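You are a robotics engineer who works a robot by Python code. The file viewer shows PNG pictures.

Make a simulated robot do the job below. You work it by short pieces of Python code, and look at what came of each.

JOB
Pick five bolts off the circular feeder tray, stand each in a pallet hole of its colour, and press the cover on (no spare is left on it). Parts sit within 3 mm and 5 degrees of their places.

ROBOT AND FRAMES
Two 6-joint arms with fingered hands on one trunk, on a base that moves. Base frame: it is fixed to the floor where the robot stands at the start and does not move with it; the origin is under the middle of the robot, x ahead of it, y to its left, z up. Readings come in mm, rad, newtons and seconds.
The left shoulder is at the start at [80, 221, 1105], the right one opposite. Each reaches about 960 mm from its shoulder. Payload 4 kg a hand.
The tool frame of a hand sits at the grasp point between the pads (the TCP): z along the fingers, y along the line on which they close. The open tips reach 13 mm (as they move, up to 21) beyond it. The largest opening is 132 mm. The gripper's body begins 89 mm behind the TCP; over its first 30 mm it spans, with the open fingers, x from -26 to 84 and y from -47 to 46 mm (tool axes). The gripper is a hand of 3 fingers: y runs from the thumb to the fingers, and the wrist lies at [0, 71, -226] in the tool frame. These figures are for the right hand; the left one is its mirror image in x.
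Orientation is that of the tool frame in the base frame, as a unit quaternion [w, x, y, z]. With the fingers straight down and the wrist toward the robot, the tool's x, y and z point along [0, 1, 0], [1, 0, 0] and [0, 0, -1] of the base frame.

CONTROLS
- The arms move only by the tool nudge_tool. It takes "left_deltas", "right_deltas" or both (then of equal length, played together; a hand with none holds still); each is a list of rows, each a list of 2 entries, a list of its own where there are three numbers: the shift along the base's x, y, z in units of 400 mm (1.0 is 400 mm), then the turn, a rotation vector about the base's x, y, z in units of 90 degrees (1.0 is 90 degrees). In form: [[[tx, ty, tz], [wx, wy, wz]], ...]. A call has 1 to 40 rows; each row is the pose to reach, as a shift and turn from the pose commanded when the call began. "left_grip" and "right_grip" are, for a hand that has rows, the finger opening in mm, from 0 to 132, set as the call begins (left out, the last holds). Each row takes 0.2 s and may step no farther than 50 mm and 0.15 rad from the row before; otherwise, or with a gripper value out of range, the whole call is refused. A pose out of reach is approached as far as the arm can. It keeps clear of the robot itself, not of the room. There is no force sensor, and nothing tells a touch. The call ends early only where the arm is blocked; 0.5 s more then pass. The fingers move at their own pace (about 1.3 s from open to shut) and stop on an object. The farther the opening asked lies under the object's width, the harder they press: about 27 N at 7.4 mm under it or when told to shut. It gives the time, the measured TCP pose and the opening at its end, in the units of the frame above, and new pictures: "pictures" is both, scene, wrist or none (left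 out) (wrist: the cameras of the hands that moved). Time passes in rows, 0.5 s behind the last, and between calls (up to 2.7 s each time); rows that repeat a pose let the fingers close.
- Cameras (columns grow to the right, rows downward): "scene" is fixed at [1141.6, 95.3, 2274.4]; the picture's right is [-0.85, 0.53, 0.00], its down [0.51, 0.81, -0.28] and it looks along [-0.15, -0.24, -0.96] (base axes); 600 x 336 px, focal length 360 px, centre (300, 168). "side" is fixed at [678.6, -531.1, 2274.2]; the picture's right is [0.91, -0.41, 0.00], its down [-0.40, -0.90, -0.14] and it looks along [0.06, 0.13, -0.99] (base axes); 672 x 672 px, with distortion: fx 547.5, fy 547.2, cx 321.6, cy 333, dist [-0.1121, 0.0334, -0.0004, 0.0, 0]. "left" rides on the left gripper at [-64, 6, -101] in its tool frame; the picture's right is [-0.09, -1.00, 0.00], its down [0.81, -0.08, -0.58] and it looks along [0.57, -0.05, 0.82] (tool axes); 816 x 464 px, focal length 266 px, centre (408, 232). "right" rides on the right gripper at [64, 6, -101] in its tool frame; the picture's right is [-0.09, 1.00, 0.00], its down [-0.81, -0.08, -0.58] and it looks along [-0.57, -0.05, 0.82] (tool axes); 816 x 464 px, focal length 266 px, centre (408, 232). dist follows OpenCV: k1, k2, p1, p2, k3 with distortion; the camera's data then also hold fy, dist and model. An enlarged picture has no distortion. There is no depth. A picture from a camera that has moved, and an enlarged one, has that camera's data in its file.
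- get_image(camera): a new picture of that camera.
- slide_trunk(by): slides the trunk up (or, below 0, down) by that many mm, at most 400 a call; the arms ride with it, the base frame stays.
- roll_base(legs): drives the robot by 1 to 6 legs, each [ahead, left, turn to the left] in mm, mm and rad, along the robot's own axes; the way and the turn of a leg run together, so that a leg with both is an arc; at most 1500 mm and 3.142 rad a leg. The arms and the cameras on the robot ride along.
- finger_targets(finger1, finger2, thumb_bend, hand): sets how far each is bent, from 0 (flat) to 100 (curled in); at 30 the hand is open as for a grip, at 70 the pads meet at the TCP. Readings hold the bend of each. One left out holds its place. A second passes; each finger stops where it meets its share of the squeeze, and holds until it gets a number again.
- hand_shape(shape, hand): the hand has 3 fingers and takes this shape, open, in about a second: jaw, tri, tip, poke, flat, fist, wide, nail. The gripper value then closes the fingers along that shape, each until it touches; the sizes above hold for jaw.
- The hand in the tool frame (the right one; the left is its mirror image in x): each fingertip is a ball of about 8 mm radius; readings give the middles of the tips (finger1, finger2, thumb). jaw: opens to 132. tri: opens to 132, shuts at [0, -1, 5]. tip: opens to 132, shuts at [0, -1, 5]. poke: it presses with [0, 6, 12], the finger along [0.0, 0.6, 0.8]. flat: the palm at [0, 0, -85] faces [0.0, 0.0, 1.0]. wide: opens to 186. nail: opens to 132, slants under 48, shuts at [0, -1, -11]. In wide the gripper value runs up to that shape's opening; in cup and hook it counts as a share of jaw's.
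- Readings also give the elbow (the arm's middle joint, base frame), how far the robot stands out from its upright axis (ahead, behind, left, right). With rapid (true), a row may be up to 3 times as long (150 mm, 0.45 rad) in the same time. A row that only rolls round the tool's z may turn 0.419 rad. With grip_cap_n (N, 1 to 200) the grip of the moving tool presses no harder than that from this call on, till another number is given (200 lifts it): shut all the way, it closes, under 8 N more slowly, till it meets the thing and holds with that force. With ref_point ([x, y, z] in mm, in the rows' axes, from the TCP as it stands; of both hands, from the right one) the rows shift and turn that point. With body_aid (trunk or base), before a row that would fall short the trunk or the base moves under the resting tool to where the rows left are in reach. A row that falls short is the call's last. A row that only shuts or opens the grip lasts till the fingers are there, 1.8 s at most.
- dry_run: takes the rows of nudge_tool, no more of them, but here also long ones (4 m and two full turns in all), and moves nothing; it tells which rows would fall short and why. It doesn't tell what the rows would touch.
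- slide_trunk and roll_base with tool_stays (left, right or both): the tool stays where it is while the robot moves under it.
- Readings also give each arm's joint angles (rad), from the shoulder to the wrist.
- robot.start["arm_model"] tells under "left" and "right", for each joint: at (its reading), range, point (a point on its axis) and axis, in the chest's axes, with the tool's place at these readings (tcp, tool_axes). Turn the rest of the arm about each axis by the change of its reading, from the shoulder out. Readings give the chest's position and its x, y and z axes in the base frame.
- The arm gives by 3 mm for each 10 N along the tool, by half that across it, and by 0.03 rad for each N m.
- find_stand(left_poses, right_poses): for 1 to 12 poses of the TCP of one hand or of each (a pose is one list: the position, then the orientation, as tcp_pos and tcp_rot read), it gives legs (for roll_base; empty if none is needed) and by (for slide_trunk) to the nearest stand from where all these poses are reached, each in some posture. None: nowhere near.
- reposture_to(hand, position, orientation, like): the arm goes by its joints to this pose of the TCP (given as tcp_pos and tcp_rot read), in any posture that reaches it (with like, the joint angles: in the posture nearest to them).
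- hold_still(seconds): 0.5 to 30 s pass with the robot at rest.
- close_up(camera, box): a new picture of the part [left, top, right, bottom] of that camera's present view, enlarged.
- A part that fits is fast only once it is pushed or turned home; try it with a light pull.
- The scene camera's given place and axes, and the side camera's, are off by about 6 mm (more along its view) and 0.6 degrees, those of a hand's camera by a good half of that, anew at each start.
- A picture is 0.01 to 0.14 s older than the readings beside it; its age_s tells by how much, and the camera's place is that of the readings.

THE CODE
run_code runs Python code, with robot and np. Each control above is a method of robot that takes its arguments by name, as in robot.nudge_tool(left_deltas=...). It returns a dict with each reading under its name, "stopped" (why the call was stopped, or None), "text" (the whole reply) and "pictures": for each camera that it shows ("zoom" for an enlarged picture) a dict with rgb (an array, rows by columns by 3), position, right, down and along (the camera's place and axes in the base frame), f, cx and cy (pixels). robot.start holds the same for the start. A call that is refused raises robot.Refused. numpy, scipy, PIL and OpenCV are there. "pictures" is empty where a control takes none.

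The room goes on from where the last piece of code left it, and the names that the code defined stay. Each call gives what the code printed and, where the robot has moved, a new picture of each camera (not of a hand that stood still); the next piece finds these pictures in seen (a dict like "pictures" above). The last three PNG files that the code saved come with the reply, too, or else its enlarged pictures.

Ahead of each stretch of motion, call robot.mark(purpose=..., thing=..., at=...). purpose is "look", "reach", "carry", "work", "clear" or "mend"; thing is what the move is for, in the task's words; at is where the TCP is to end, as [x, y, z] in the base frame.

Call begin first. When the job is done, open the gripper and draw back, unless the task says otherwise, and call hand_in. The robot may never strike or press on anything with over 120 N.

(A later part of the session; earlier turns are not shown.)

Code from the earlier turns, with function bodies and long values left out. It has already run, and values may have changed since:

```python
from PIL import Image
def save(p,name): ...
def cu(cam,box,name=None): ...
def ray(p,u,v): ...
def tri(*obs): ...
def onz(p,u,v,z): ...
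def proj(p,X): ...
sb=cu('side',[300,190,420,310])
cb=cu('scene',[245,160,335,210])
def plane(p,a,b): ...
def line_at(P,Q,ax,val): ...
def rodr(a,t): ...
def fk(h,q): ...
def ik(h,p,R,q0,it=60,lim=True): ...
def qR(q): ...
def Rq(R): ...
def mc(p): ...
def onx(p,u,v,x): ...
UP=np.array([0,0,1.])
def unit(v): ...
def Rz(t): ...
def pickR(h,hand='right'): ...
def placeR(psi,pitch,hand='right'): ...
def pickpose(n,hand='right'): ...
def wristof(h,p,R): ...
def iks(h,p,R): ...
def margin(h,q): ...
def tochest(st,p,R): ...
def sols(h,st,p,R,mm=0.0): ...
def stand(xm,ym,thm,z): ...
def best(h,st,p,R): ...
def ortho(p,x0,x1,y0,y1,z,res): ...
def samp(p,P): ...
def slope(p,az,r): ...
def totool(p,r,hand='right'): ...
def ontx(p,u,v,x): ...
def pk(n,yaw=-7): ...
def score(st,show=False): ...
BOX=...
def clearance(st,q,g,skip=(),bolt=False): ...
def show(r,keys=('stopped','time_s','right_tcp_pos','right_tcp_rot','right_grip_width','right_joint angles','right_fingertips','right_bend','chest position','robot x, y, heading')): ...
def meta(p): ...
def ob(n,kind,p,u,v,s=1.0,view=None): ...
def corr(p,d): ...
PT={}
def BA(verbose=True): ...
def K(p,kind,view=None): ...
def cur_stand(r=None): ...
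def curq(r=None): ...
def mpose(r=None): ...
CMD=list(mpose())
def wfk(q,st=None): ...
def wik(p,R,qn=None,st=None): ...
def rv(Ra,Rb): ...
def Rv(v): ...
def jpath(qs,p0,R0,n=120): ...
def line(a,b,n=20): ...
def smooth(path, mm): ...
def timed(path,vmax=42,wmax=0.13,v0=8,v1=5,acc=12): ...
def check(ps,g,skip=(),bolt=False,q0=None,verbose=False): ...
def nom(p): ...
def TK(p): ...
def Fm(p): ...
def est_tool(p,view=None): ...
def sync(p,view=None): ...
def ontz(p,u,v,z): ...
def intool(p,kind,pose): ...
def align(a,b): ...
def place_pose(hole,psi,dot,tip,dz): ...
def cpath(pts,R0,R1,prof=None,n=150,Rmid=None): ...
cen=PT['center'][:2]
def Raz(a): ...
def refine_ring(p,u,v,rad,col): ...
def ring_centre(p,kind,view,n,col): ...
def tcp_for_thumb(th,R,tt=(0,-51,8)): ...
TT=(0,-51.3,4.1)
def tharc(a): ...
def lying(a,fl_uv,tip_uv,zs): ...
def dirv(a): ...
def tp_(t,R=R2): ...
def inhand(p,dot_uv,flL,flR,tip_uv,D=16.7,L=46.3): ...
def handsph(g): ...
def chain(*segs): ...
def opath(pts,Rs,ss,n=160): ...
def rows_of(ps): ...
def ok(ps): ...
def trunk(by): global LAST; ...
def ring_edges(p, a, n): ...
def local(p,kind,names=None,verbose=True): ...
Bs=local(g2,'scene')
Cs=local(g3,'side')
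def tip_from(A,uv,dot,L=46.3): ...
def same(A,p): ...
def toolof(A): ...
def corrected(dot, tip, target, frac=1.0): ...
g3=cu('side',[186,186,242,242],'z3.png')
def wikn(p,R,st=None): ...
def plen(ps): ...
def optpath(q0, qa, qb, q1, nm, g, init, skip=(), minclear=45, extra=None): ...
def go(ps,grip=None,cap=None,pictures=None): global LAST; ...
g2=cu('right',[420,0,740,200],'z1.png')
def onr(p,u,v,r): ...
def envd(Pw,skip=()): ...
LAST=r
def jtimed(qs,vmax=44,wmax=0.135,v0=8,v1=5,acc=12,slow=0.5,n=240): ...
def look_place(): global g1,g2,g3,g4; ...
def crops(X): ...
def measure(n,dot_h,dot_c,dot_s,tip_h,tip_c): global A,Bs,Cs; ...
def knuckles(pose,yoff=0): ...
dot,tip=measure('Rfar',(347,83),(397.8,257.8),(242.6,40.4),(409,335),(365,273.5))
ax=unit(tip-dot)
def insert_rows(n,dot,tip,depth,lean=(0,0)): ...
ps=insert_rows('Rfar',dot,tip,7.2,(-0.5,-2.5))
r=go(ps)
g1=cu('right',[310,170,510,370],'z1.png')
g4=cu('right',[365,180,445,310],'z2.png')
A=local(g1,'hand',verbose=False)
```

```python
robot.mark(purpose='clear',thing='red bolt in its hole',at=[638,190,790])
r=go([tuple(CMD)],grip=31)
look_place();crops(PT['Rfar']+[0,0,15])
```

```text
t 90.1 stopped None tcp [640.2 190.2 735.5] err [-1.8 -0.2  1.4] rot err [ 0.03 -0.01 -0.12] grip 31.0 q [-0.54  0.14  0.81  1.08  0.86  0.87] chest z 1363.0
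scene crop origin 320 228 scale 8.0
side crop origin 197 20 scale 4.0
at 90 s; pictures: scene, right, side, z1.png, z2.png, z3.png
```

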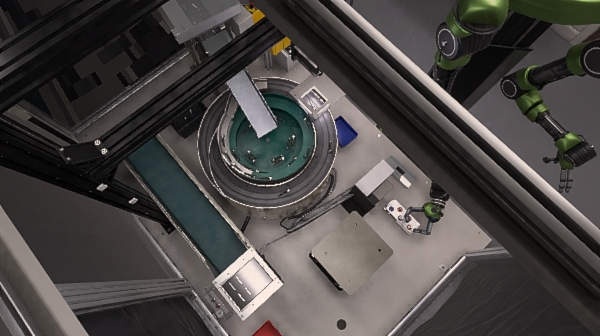

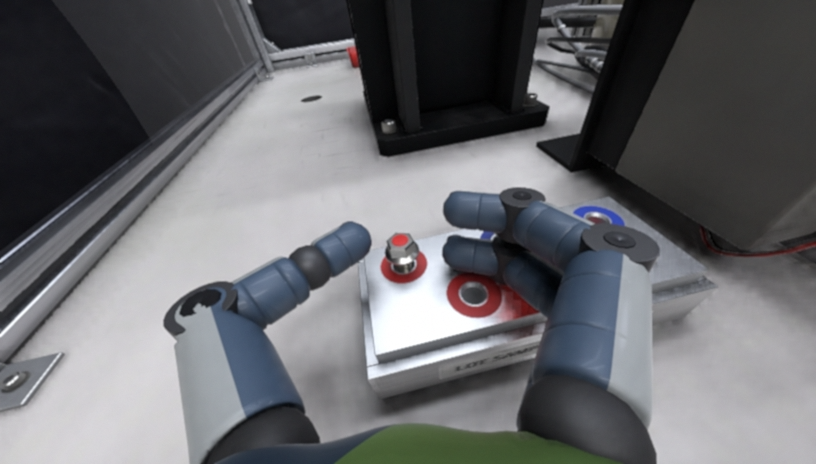

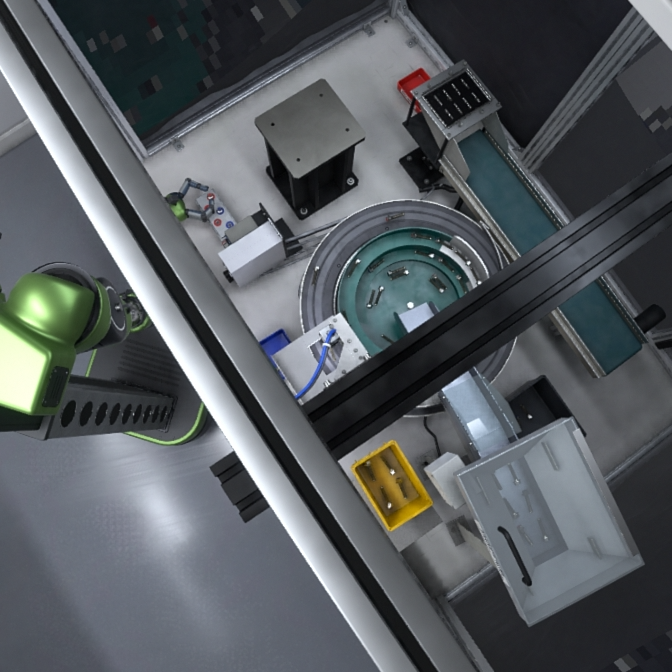

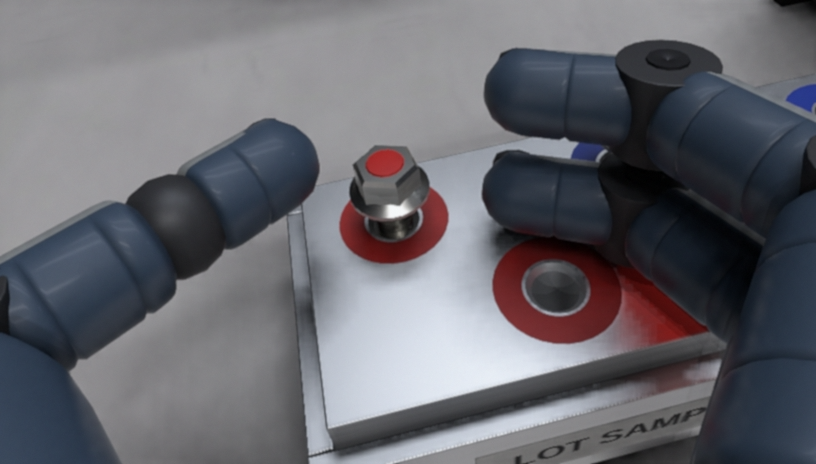

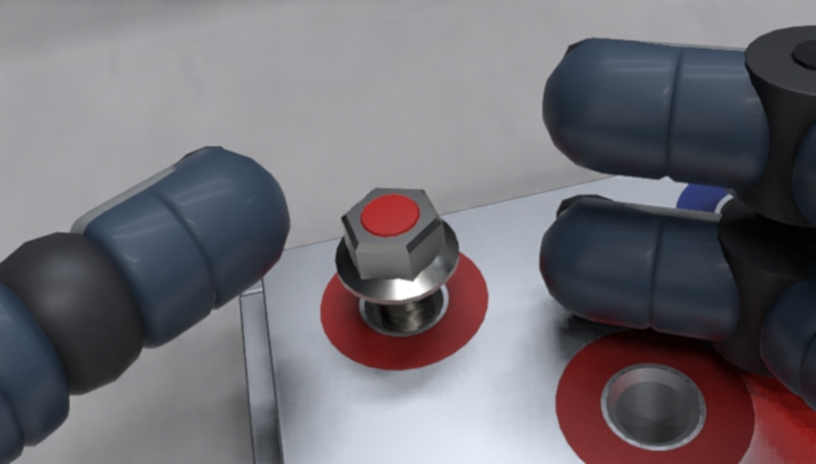

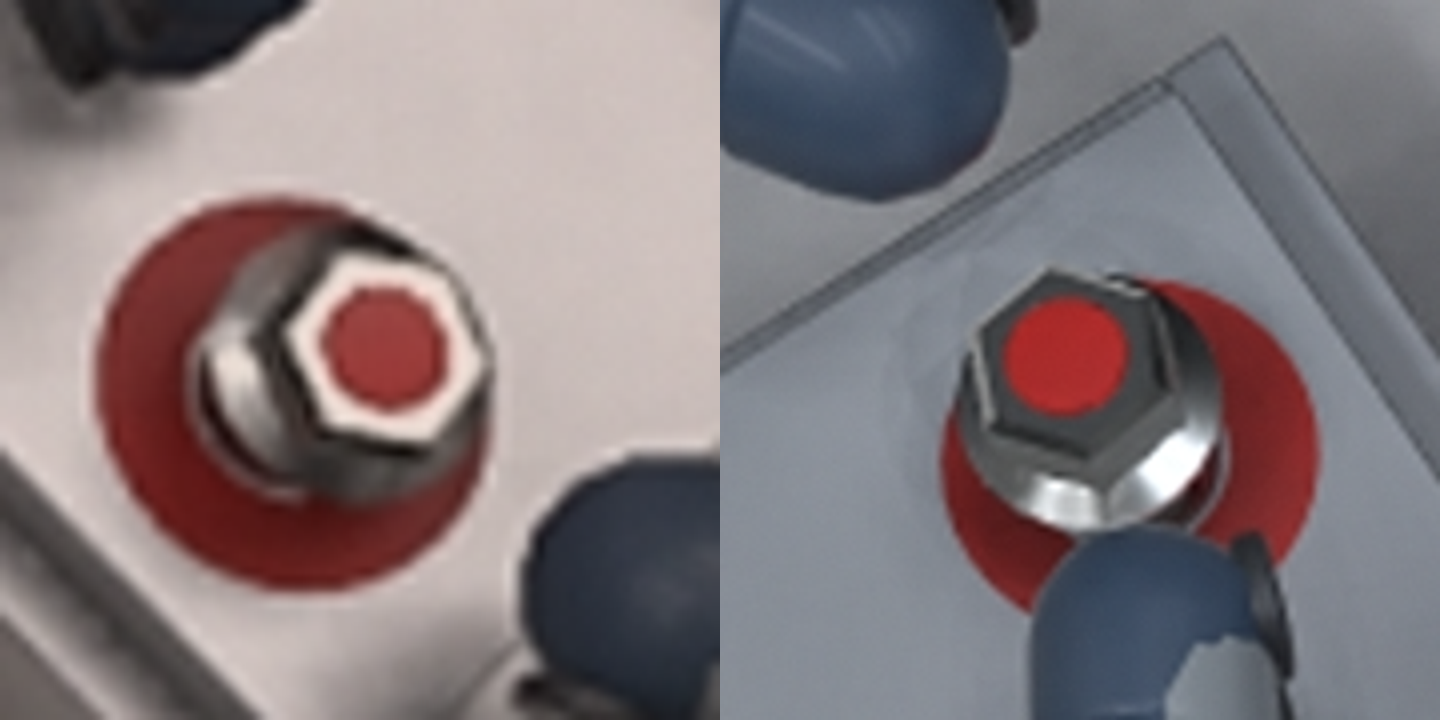

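```python
A=local(g1,'hand',verbose=False);print(tri((same(A,g4),390,214),(Bs,320+385/8-.4,228+348/8-.4),(Cs,197+(1066-720)/4-.4,20+355/4-.4))[0]-PT['Rfar'])
CMD[0]=CMD[0]+[-0.8,0,0.8]
b=list(BOX['pallet']);BOX['pallet']=(612,683,-46,106,668,713);BOX['heads']=(622,672,-35,96,668,731)
a=K(sb,'side');b=K(cb,'scene');H1=tri((a,484,166),(b,297,203))[0];T1=tri((a,581,135),(b,220,243))[0];print(H1,T1)
h=unit((H1-T1)*[1,1,0]);n=np.cross(h,UP);print(h,n)
Rp=Raz(192);th0=H1-18*h-15*n;th0[2]=980.4+8.8+2
p0=tcp_for_thumb(th0,Rp,TT);hov=(p0+[-2,4,42],Rp);qh=wik(*hov);print(p0,qh,wik(p0,Rp))
qu=wik(CMD[0]+[-3,0,45],CMD[1],curq());qpre=wik(hov[0]+[-18,8,30],Rv(-0.1*np.array([0,1.,0]))@Rp)
q0=curq();qs=optpath(q0,[qu],[qpre],qh,3,84,[qu+(qpre-qu)*t+[0,-0.2,0.5,0,0,0] for t in(.25,.5,.75)],minclear=48);print(np.array(qs))
ps=jtimed(qs,vmax=46,wmax=0.142);check(ps,84,verbose=True);ok(ps)
```

```text
[-0.65 -0.4  18.01]
[1018.79 -163.6   989.05] [1065.79 -167.12  985.3 ]
[-1.    0.07  0.  ] [ 0.07  1.   -0.  ]
[1024.95 -129.73  995.3 ] [0.64 0.96 0.97 2.4  1.87 1.36] [0.64 0.93 0.9  2.42 1.79 1.43]
[[-0.54  0.14  0.81  1.08  0.86  0.87]
 [-0.55  0.03  1.1   1.25  0.78  0.64]
 [-0.21  0.01  1.99  1.82  1.19  0.57]
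 [-0.04  0.19  2.    1.94  1.37  0.54]
 [ 0.04  0.28  1.98  1.98  1.45  0.54]
 [ 0.61  0.87  1.23  2.35  1.93  1.32]
 [ 0.64  0.96  0.97  2.4   1.87  1.36]]
0 [-0.54  0.1   0.9   1.14  0.82  0.78] [639. 192. 749.]
1 [-0.54  0.04  1.07  1.23  0.78  0.65] [639. 192. 774.]
2 [-0.53 -0.01  1.25  1.33  0.79  0.58] [646. 183. 810.]
3 [-0.51 -0.05  1.41  1.41  0.82  0.55] [658. 168. 844.]
4 [-0.48 -0.07  1.53  1.48  0.86  0.55] [669. 153. 874.]
5 [-0.44 -0.09  1.64  1.54  0.9   0.55] [681. 137. 900.]
6 [-0.41 -0.09  1.73  1.6   0.95  0.56] [692. 120. 924.]
7 [-0.37 -0.09  1.82  1.66  1.    0.57] [704. 104. 946.]
8 [-0.32 -0.07  1.89  1.71  1.06  0.57] [716.  88. 966.]
9 [-0.27 -0.04  1.95  1.76  1.12  0.58] [729.  73. 986.]
10 [-0.22  0.01  1.99  1.82  1.19  0.57] [ 746.   58. 1005.]
11 [-0.15  0.07  2.01  1.87  1.26  0.56] [ 766.   44. 1025.]
12 [-0.07  0.16  2.01  1.92  1.34  0.54] [ 789.   30. 1044.]
13 [0.01 0.25 1.99 1.97 1.42 0.54] [ 813.   14. 1061.]
14 [0.09 0.33 1.95 2.01 1.5  0.56] [ 836.   -1. 1073.]
15 [0.16 0.4  1.91 2.04 1.57 0.6 ] [ 855.  -14. 1079.]
16 [0.22 0.46 1.87 2.08 1.63 0.67] [ 874.  -26. 1084.]
17 [0.29 0.52 1.81 2.12 1.7  0.74] [ 892.  -37. 1087.]
18 [0.34 0.58 1.76 2.15 1.75 0.83] [ 909.  -49. 1088.]
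19 [0.4  0.63 1.69 2.19 1.81 0.92] [ 927.  -61. 1089.]
20 [0.46 0.69 1.61 2.23 1.86 1.02] [ 946.  -74. 1089.]
21 [0.51 0.74 1.51 2.27 1.9  1.12] [ 965.  -88. 1086.]
22 [0.57 0.81 1.38 2.31 1.93 1.23] [ 986. -104. 1080.]
23 [0.61 0.88 1.21 2.36 1.93 1.33] [1007. -119. 1065.]
24 [0.63 0.93 1.05 2.39 1.89 1.36] [1019. -124. 1047.]
25 [0.64 0.96 0.97 2.4  1.87 1.36] [1023. -126. 1037.]
rows 26 joint margin (np.float64(0.077), 22) max joint step 0.18 end q [0.64 0.96 0.97 2.4  1.87 1.36] {'table': (32, 'row', 0, 'sph', 49), 'cover': (50, 'row', 0, 'sph', 17), 'pallet': (15, 'row', 0, 'sph', 27), 'heads': (-3, 'row', 0, 'sph', 27), 'grey': (59, 'row', 6, 'sph', 27), 'ped': (48, 'row', 10, 'sph', 36), 'wall': (24, 'row', 25, 'sph', 36), 'track': (35, 'row', 25, 'sph', 36), 'ring': (43, 'row', 25, 'sph', 36)}
every row is in reach
at 90 s; pictures: scene, side
```

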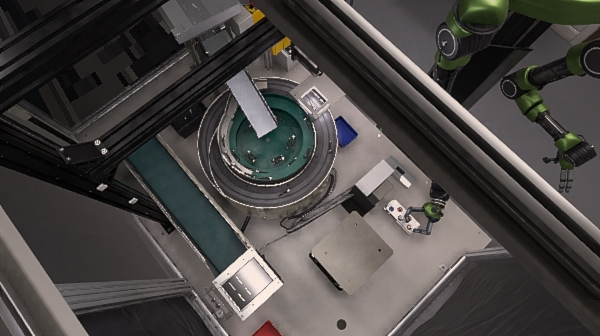

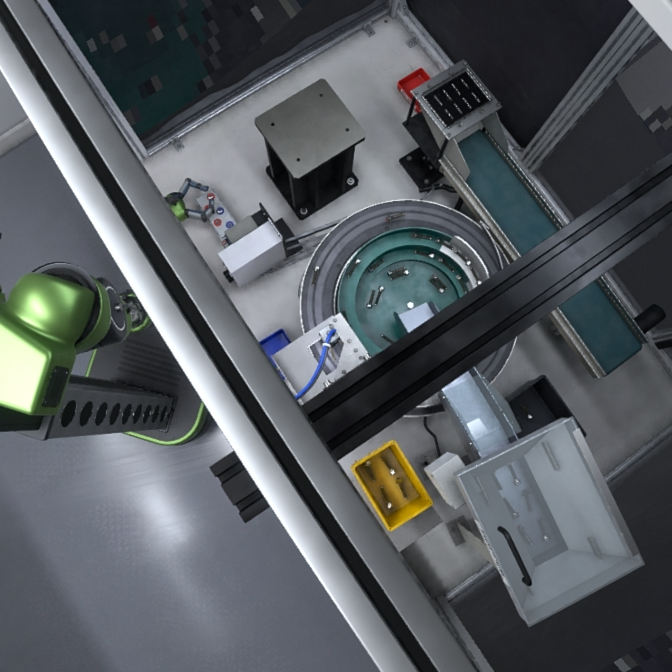

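```python
robot.mark(purpose='reach',thing='second red bolt on the feeder tray',at=[990,-130,979])
r=go(ps);r7_=LAST
g1=cu('right',[220,100,540,300],'z1.png');g2=cu('right',[0,60,330,330],'z2.png')
```

```text
t 95.9 stopped None tcp [1024.2 -128.  1037. ] err [ 1.2 -2.3 -0.3] rot err [ 0.08  0.35 -0.07] grip 31.4 q [0.64 0.95 0.98 2.41 1.88 1.35] chest z 1363.3
at 96 s; pictures: scene, right, side, z1.png, z2.png
```

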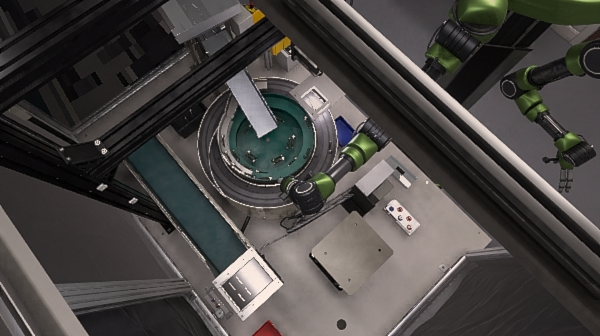

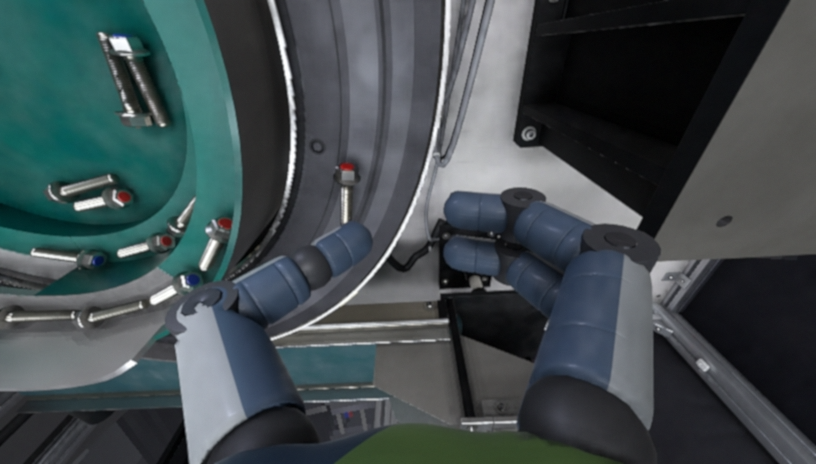

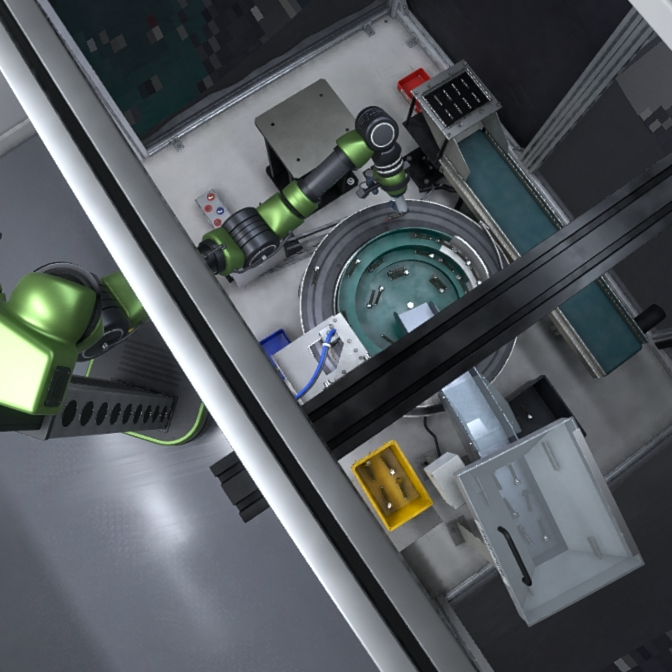

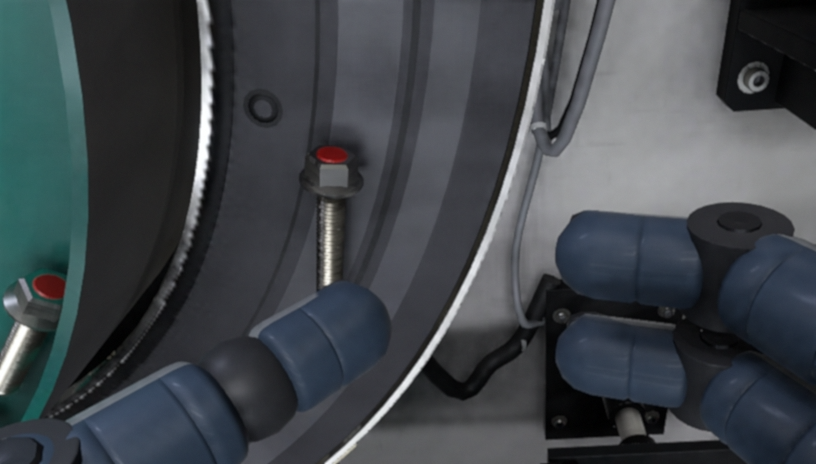

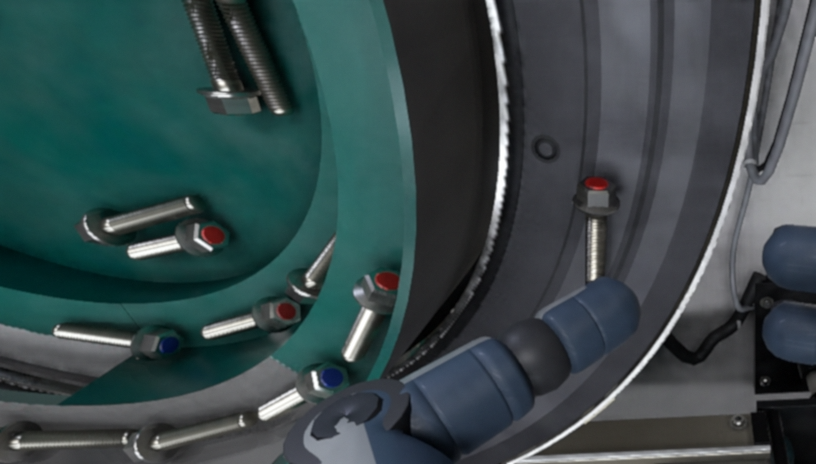

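```python
A=K(g1,'hand');e=onz(A,262.5,107,PT['screw2'][2])-PT['screw2'];print('screw',e,'dot',onz(A,331,154,989.3)-H1);A['position']=A['position']-e
pt=toolof(A)[0];print(pt-CMD[0]);CMD[0]=CMD[0]+(pt-CMD[0])*0.8
def tp_(t): return (tcp_for_thumb(t,Rp,TT),Rp)
t1=th0+36*dirv(125);t2=t1+22*dirv(165);print(t2,np.linalg.norm(t2[:2]-cen))
ps=[line(CMD,tp_(th0),30)[1]]+timed(line(CMD,tp_(th0)),vmax=14,v0=5,v1=3,acc=4)+timed(smooth(line(tp_(th0),tp_(t1))+line(tp_(t1),tp_(t2)),12),vmax=7,v0=3,v1=2,acc=2.5)
check(ps,84)
r=go(ps,grip=84)
g1=cu('right',[220,100,540,300],'z1.png')
```

```text
screw [-0.84  1.65  0.  ] dot [-0.84  0.77  0.25]
[ 1.76 -1.74 -0.69]
[ 993.72 -144.72  991.2 ] 238.3551204131173
rows 16 joint margin (np.float64(0.091), 15) max joint step 0.04 end q [0.57 0.81 1.13 2.39 1.92 1.4 ] {'ring': (1, 'row', 5, 'sph', 36), 'wall': (16, 'row', 5, 'sph', 44), 'track': (25, 'row', 4, 'sph', 36), 'floor': (40, 'row', 5, 'sph', 36), 'drum': (42, 'row', 15, 'sph', 36)}
t 100.1 stopped None tcp [981.1 -92.9 995.9] err [-2.   1.6  0.6] rot err [ 0.08  0.35 -0.07] grip 84.4 q [0.57 0.81 1.14 2.4  1.93 1.4 ] chest z 1363.3
at 100 s; pictures: scene, right, side, z1.png
```

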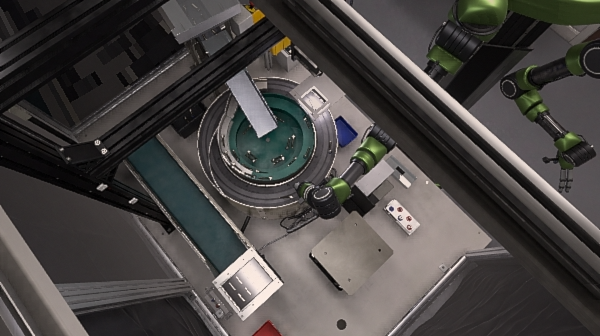

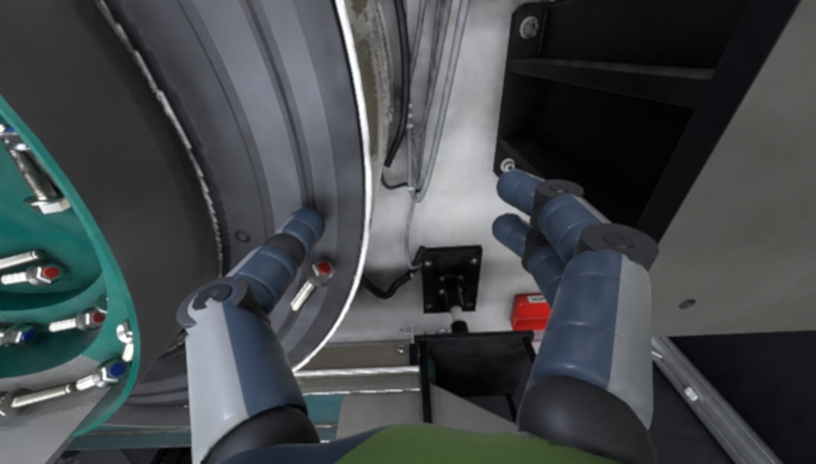

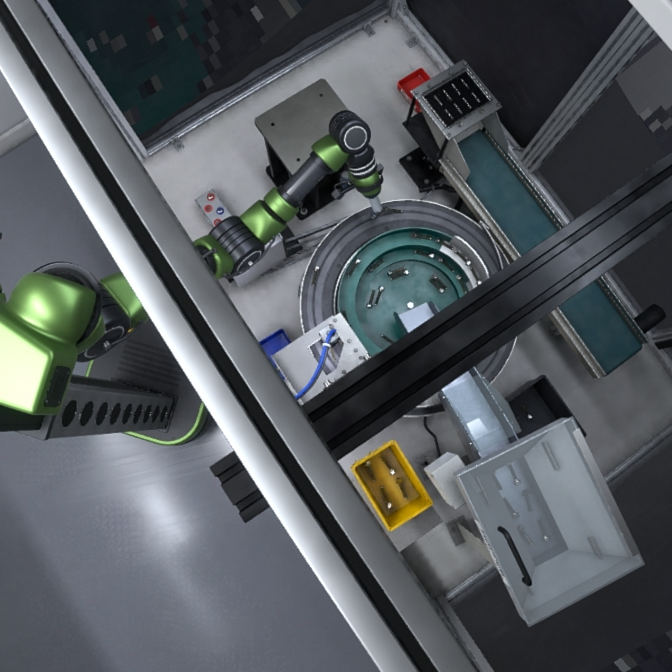

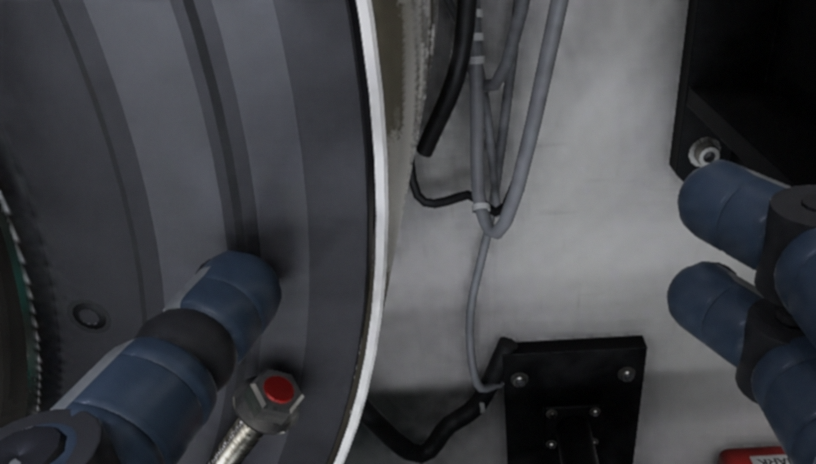

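```python
g2=cu('right',[220,210,380,340],'z1.png');g3=cu('scene',[265,178,321,212],'z2.png')
A=K(g1,'hand');e=onz(A,89,316,PT['screw2'][2])-PT['screw2'];print('screw',e);A['position']=A['position']-e
print(toolof(A)[0]-CMD[0])
```

```text
screw [0.2  0.72 0.  ]
[-0.94  0.79  1.44]
at 100 s; pictures: z1.png, z2.png
```

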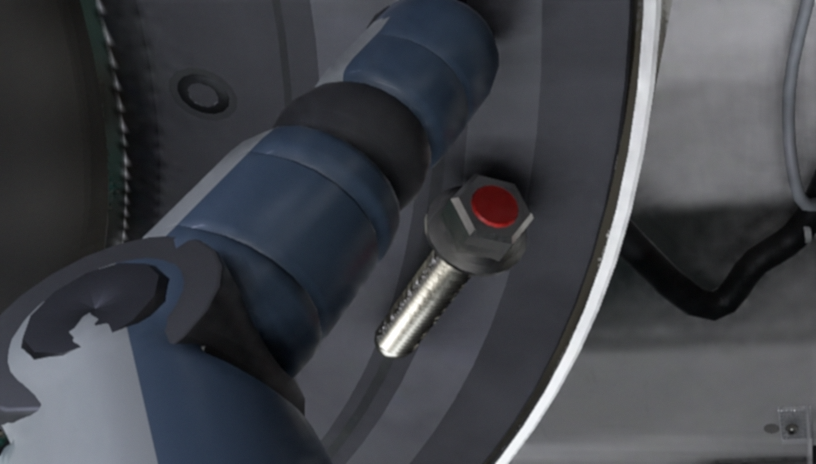

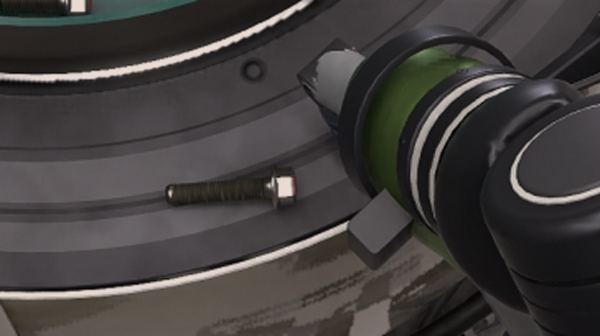

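```python
a=same(A,g2);b=K(g3,'scene');print(tri((a,494,206),(b,298,187)),tri((a,392,344),(b,169,196)))
hd,h=lying(b,(278,189),(169,196),980.4);hd2,h2=lying(a,(476,228),(392,344),980.4)
hd=(hd+hd2)/2;h=unit(h+h2);gp=hd-15*h;print(gp,np.linalg.norm(gp[:2]-cen))
st=np.array(cur_stand())
for off in(0,5,9):
  for az in(155,165,175,185):
    out=[]
    for dz in(0,-40):
        R=Raz(az);P=np.r_[gp[:2]+off*R[:2,1],978.5];s_=tuple(st+[0,0,0,dz]);q=wik(P,R,st=s_)
        out.append('--' if q is None else 'q4 %.2f q6 %.2f wall %s'%(q[2],q[4],[round(clearance(s_,q,g)['wall'][0],1) for g in(8,22,34)]))
    print(off,az,out)
```

```text
(array([1021.07, -135.97,  990.39]), [0.6, 0.6]) (array([1063.04, -158.81,  985.08]), [0.3, 0.3])
flange [1027.7  -138.84  988.9 ] tip [1063.07 -158.64  984.5 ] len 40.8 heading 150.8 head top [1021.33 -135.28  988.9 ]
flange [1027.72 -140.29  988.9 ] tip [1063.79 -159.39  984.5 ] len 41.1 heading 152.1 head top [1021.27 -136.87  988.9 ]
[1034.47 -143.25  988.9 ] 244.96672071566255
0 155 ['--', '--']
0 165 ['q4 0.40 q6 1.86 wall [np.float64(-1.5), np.float64(-5.4), np.float64(-7.4)]', 'q4 0.56 q6 1.97 wall [np.float64(-1.5), np.float64(-5.4), np.float64(-7.4)]']
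0 175 ['q4 0.61 q6 1.84 wall [np.float64(-1.1), np.float64(-5.0), np.float64(-7.1)]', 'q4 0.71 q6 1.92 wall [np.float64(-1.1), np.float64(-5.0), np.float64(-7.1)]']
0 185 ['q4 0.75 q6 1.78 wall [np.float64(1.4), np.float64(-2.2), np.float64(-4.5)]', 'q4 0.83 q6 1.85 wall [np.float64(1.4), np.float64(-2.2), np.float64(-4.5)]']
5 155 ['--', '--']
5 165 ['--', 'q4 0.52 q6 1.95 wall [np.float64(3.5), np.float64(-0.5), np.float64(-2.7)]']
5 175 ['q4 0.59 q6 1.83 wall [np.float64(3.8), np.float64(-0.0), np.float64(-2.4)]', 'q4 0.69 q6 1.92 wall [np.float64(3.8), np.float64(-0.0), np.float64(-2.4)]']
5 185 ['q4 0.74 q6 1.78 wall [np.float64(6.1), np.float64(2.4), np.float64(0.1)]', 'q4 0.82 q6 1.86 wall [np.float64(6.1), np.float64(2.4), np.float64(0.1)]']
9 155 ['--', '--']
9 165 ['--', 'q4 0.49 q6 1.94 wall [np.float64(7.5), np.float64(3.5), np.float64(1.2)]']
9 175 ['q4 0.57 q6 1.83 wall [np.float64(7.8), np.float64(3.9), np.float64(1.5)]', 'q4 0.68 q6 1.91 wall [np.float64(7.8), np.float64(3.9), np.float64(1.5)]']
9 185 ['q4 0.74 q6 1.78 wall [np.float64(9.8), np.float64(6.1), np.float64(3.8)]', 'q4 0.82 q6 1.86 wall [np.float64(9.8), np.float64(6.1), np.float64(3.8)]']
at 100 s; pictures: none, as the robot has not moved
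```

```python
CMD[0]=CMD[0]+[-1.2,1.0,0.9]
Rg=Raz(171);c=np.r_[gp[:2],0]+7.2*Rg[:,1]-0.5*Rg[:,0];print(c,np.linalg.norm(c[:2]-cen))
a1=(CMD[0]+[4,-2,6],CMD[1]);a2=(np.r_[c[:2],1002],Rg);a3=(np.r_[c[:2],980.0],Rg)
ps=timed(smooth(line(CMD,a1)+line(a1,a2)+line(a2,a3),14),vmax=22,v0=5,v1=3,acc=6);check(ps,26)
if ok(ps):
    r=go(ps,grip=26);print(r['right_fingertips']);g1=cu('right',[320,150,520,310],'z1.png');g2=cu('right',[100,180,340,400],'z2.png')
```

```text
[1036.09 -136.22    0.  ] 252.18306246115026
rows 7 joint margin (np.float64(0.075), 2) max joint step 0.18 end q [0.66 1.11 0.49 2.47 1.84 1.85] {'ring': (2, 'row', 6, 'sph', 36), 'wall': (1, 'row', 6, 'sph', 38), 'track': (15, 'row', 6, 'sph', 38), 'drum': (43, 'row', 6, 'sph', 36), 'floor': (54, 'row', 6, 'sph', 37)}
every row is in reach
t 102.0 stopped None tcp [1036.3 -135.1  980.5] err [0.2 1.1 0.5] rot err [ 0.36  0.2  -0.29] grip 26.4 q [0.66 1.1  0.53 2.48 1.86 1.83] chest z 1363.3
[[11.8, 21.2, -10.9], [-12.3, 21.4, -11.3], [0.2, -21.6, -11.9]]
at 102 s; pictures: scene, right, side, z1.png, z2.png
```

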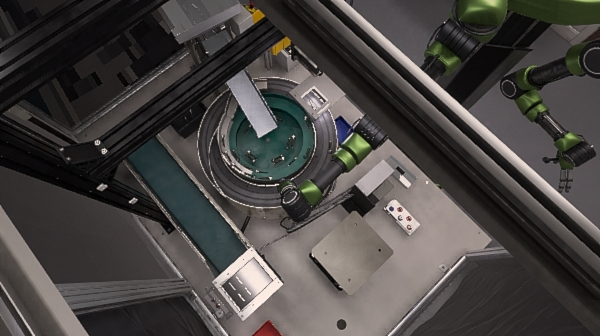

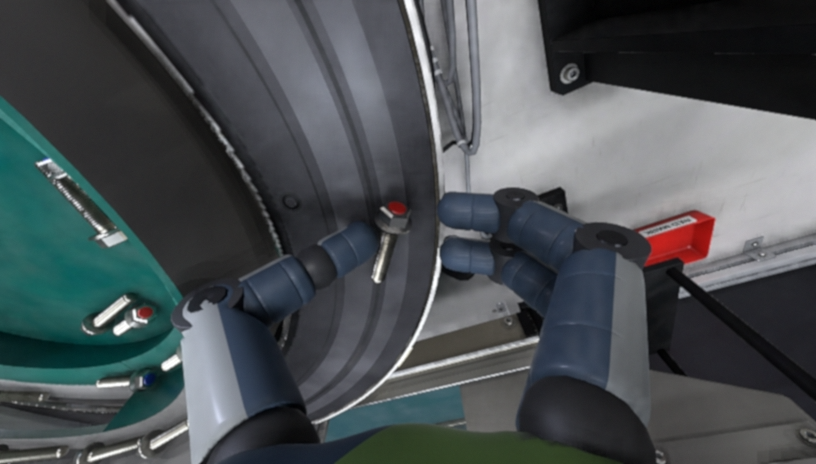

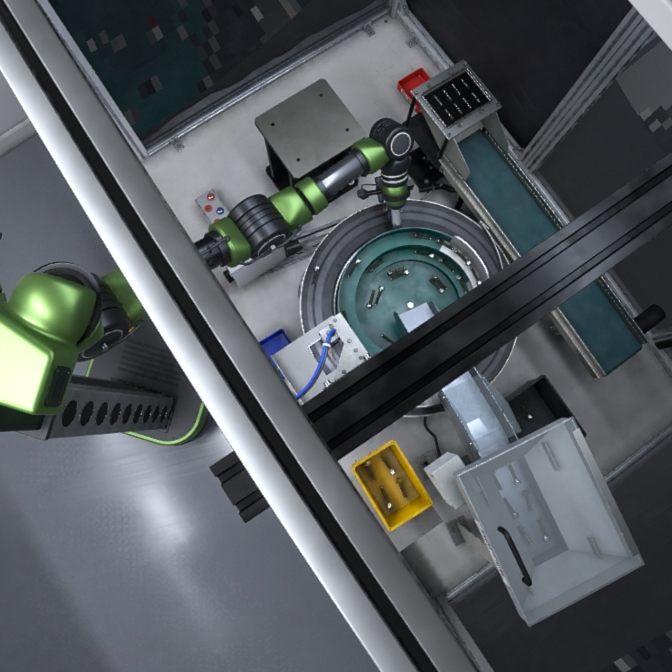

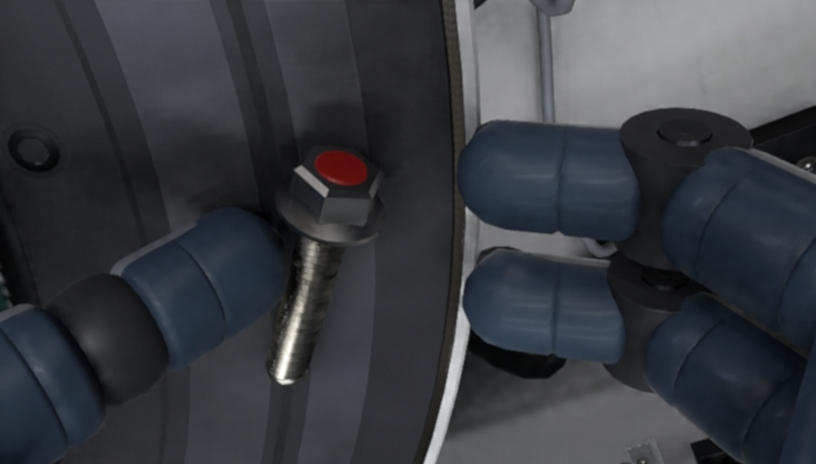

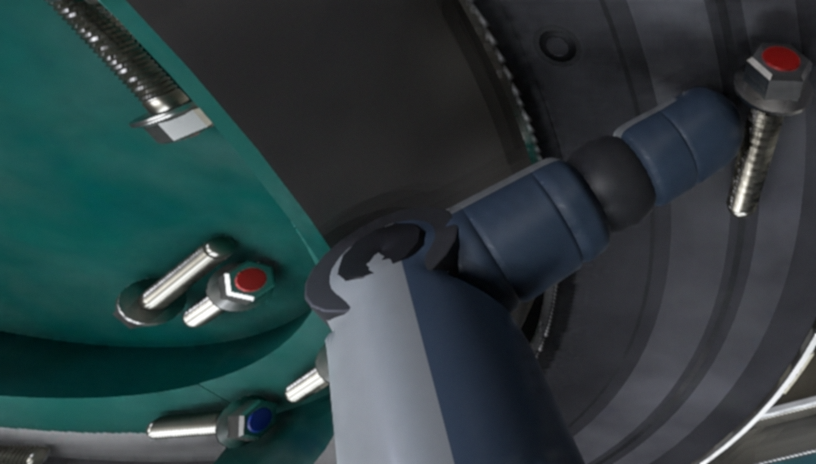

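```python
IH=inhand(g1,(341,168),(276,200),(383,220),(287,368),D=16.45)
A=K(g1,'hand');print(onz(A,34,149,PT['screw2'][2])-PT['screw2'],toolof(A)[0])
tg=(CMD[0]+CMD[1]@[-0.6,-2.6,0.8],CMD[1])
r=go([tuple(CMD),line(CMD,tg,3)[1],tg],grip=16);print(r['right_fingertips']);g1=cu('right',[320,150,520,310],'z1.png')
```

```text
dot [13.62 -3.31 -8.63] tip [-29.87 -18.38  -3.67] axis [-0.94 -0.33  0.11]
[-0.36  0.34  0.  ] [1035.46 -135.48  980.95]
t 103.2 stopped None tcp [1035.3 -137.4  979.2] err [-1.   1.5  0. ] rot err [ 0.25  0.21 -0.06] grip 17.2 q [0.67 1.1  0.53 2.48 1.85 1.83] chest z 1363.3
[[12.8, 16.4, -10.8], [-12.0, 15.7, -10.7], [0.1, -17.3, -11.8]]
at 103 s; pictures: scene, right, side, z1.png
```

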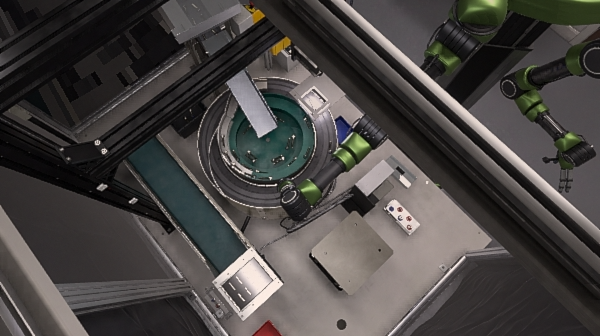

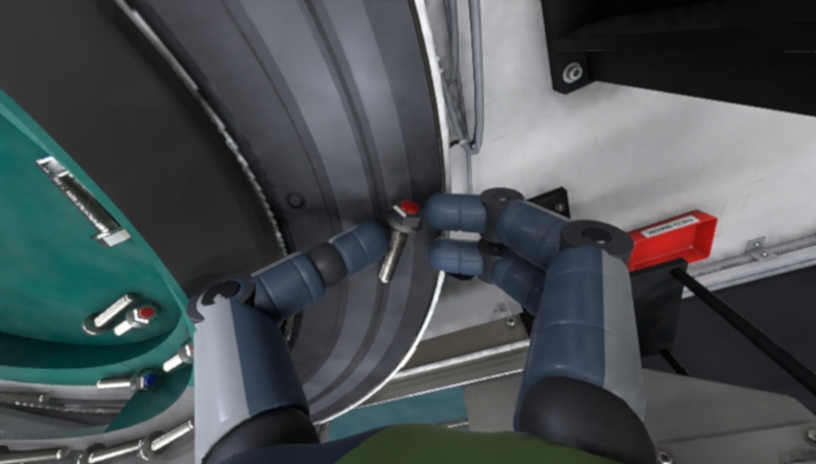

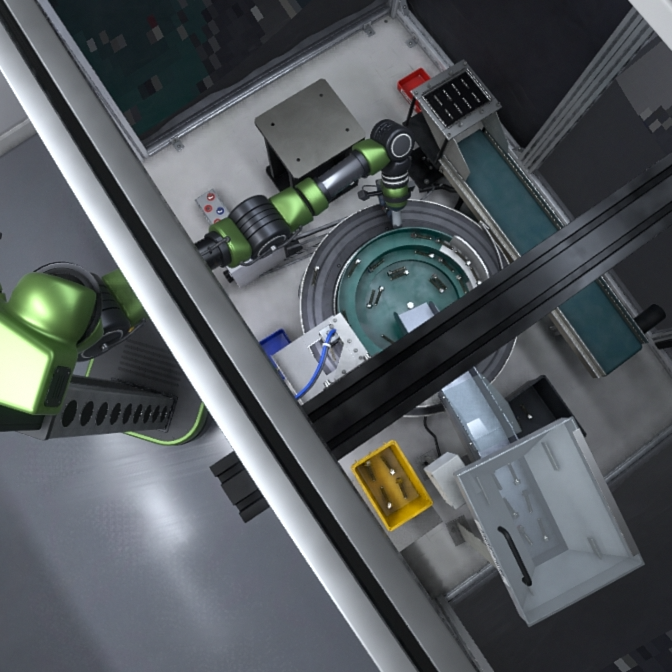

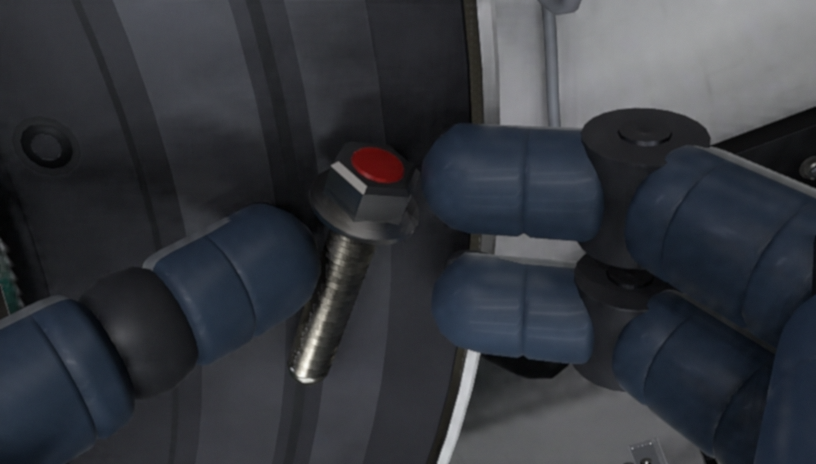

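```python
print(CMD)
g1=cu('right',[320,150,520,310])
```

```text
[array([1036.28, -138.88,  979.2 ]), array([[-0.99,  0.16,  0.  ],
       [ 0.16,  0.99,  0.  ],
       [ 0.  ,  0.  , -1.  ]])]
at 103 s; pictures: 244_zoom.png
```

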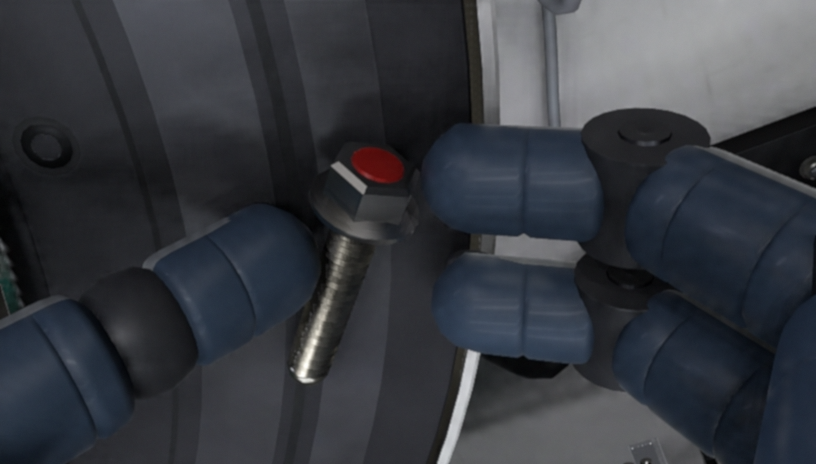

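```python
robot.mark(purpose='reach',thing='red bolt',at=[1035.5,-137.6,977.8])
tg=(CMD[0]+CMD[1]@[0,0,1.5],CMD[1]); r=go([tg])
r=go([tg]*2,grip=0,cap=5)
g1=cu('right',[320,150,520,310])
print(r['text'][:900])
```

```text
t 103.6 stopped None tcp [1036.8 -138.1  977.8] err [0.5 0.8 0.1] rot err [ 0.25  0.21 -0.06] grip 17.2 q [0.67 1.1  0.51 2.48 1.85 1.83] chest z 1363.3
t 104.8 stopped None tcp [1036.8 -138.1  977.6] err [ 0.5  0.8 -0.1] rot err [ 0.25  0.21 -0.06] grip 7.5 q [0.67 1.1  0.51 2.48 1.85 1.83] chest z 1363.3
time_s: 104.8
left_tcp_pos: [-6.3, 347.7, 821.4]
left_tcp_rot: [-0.11, 0.326, 0.912, 0.222]
left_grip_width: 131.8
left_shape: jaw
left_bend: [30.0, 30.0, 30.0]
left_fingertips: [[-11.9, 74.5, 4.7], [11.6, 74.5, 5.7], [0.1, -75.2, 3.4]]
left_joint angles: [0.581, -0.405, 0.0, 2.199, -0.487, -1.894, -0.59]
left_elbow: [13.9, -51.7, 1002.9]
right_tcp_pos: [1036.8, -138.1, 977.6]
right_tcp_rot: [-0.002, 0.079, 0.997, 0.002]
right_grip_width: 7.5
right_shape: nail
right_bend: [73.0, 75.0, 53.0]
right_fingertips: [[12.2, 11.6, -11.4], [-12.5, 7.6, -11.9], [-0.6, -14.4, -12.4]]
right_joint angles: [0.668, 1.103, 0.0, 0.513, 2.478, 1.847, 1.834]
right_elbow: [710.1, -144.3, 1228.1]
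right joints allow a turn about the tool's z of: [0.0, -1.396]
trunk travel left (down, up): [-616.0, 224.0]
robot x, y, heading: [145.6, -140.9, 0.882]
stands out: [695.0, 290.0, 446.0, 733.0]
chest position: [148.0
at 105 s; pictures: scene, right, side, 247_zoom.png
```

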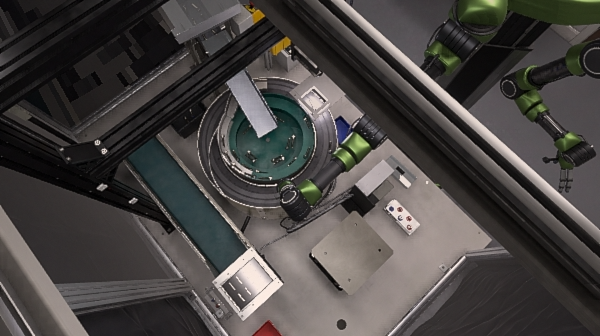

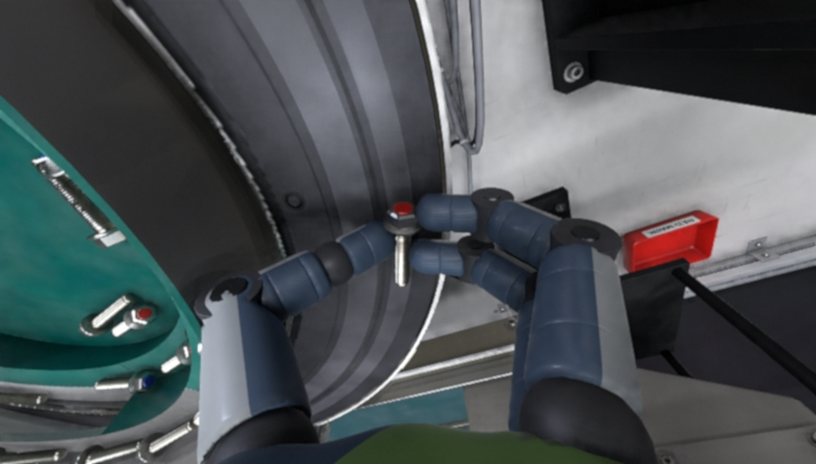

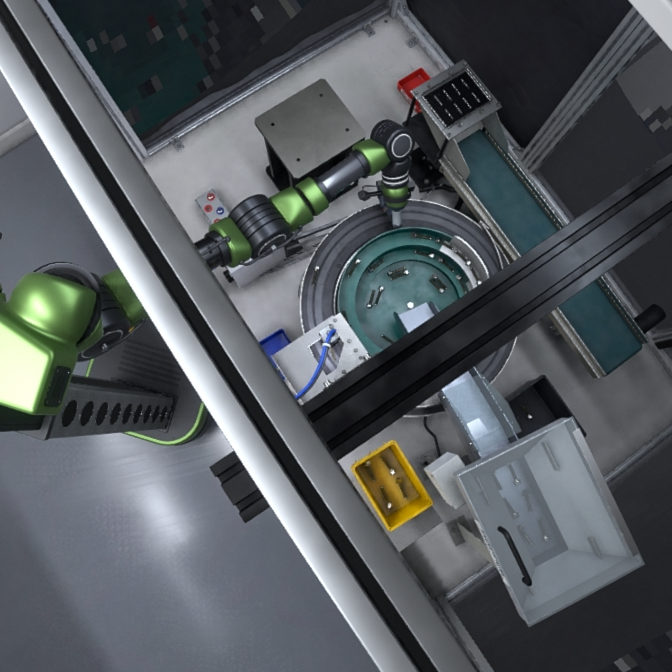

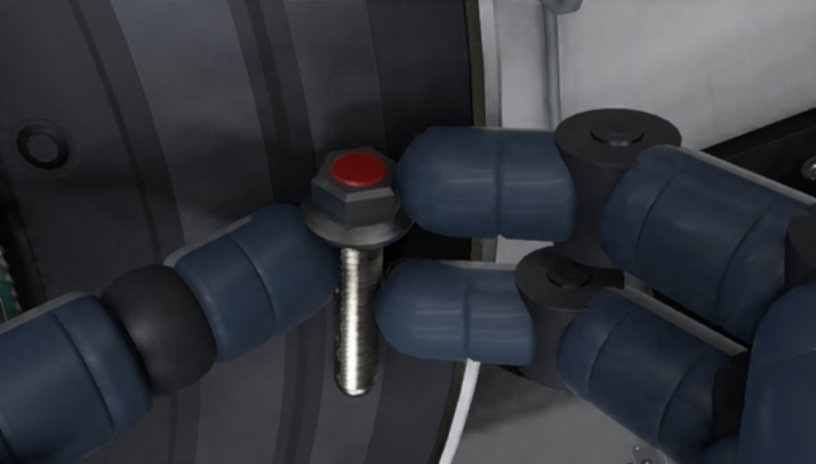

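```python
robot.mark(purpose='carry',thing='red bolt',at=list(map(float,(PT['Rmid']+[0,0,35]).round())))
ps=[(CMD[0]+[0,0,z],CMD[1]) for z in (2,5,10,16,22)]
if ok(ps):
    r=go(ps)
g1=cu('right',[320,150,520,310])
print(r['right_fingertips'])
```

```text
every row is in reach
t 106.5 stopped None tcp [1035.8 -139.   999.5] err [-0.5 -0.1 -0.2] rot err [ 0.25  0.21 -0.06] grip 6.7 q [0.67 1.09 0.6  2.46 1.91 1.78] chest z 1363.3
[[12.2, 11.6, -11.4], [-11.9, 5.7, -10.6], [-0.1, -13.2, -11.6]]
at 107 s; pictures: scene, right, side, 251_zoom.png
```

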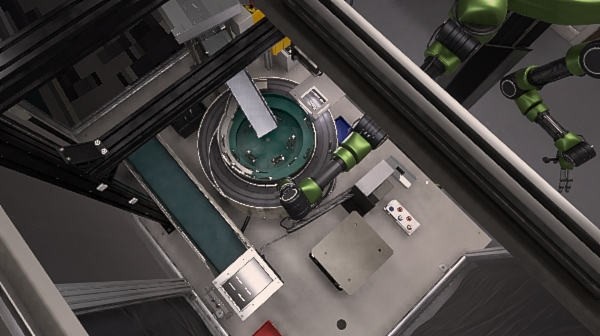

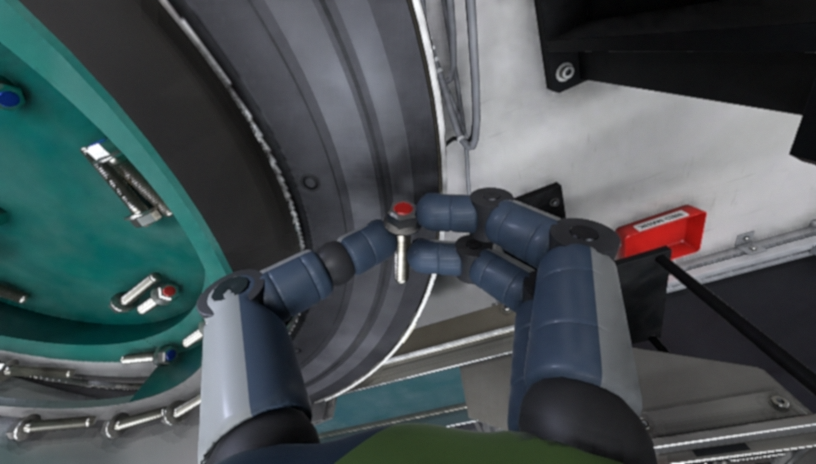

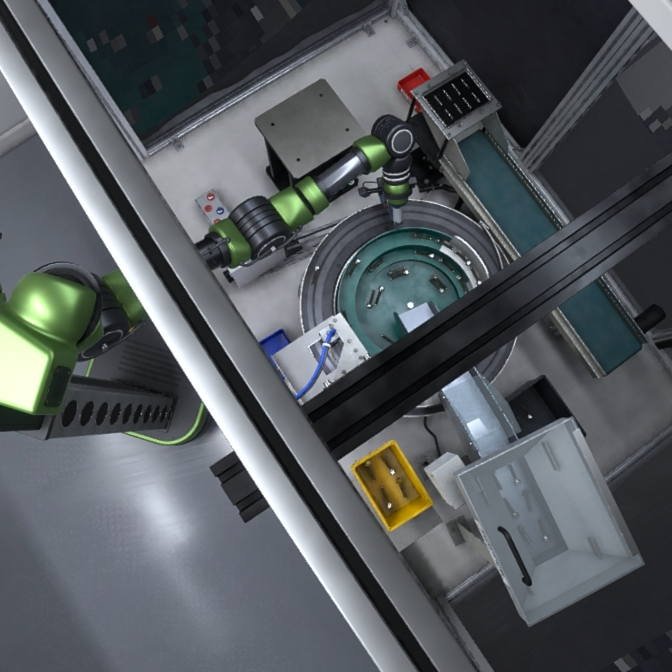

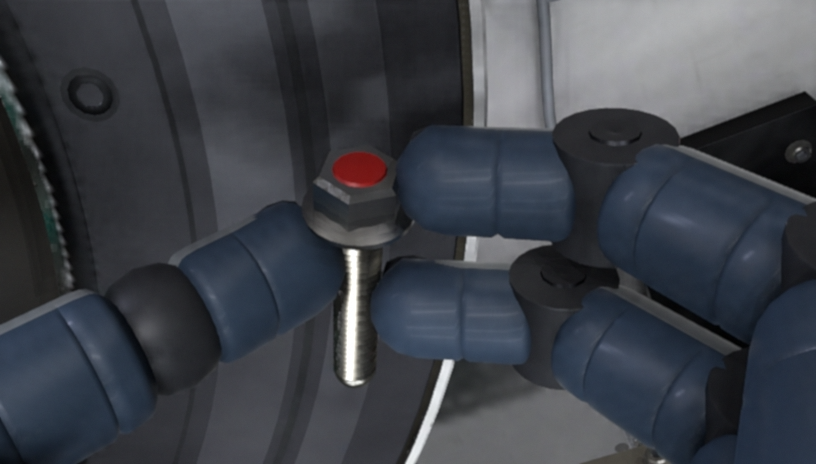

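```python
g4=cu('right',[365,180,445,310],'z2.png')
IHn=inhand(g1,(359.5,169.5),(302,210),(413,210),(354,374),D=16.45)
print(BOX.keys())
```

```text
dot [ 14.19  -0.54 -10.5 ] tip [-31.41  -6.21  -4.81] axis [-0.98 -0.12  0.12]
dict_keys(['table', 'ctrl', 'grey', 'plate', 'ped', 'win', 'sensor', 'post', 'beam', 'chute', 'corner', 'cover', 'pallet', 'roof', 'bin', 'knob', 'heads'])
at 107 s; pictures: z2.png
```

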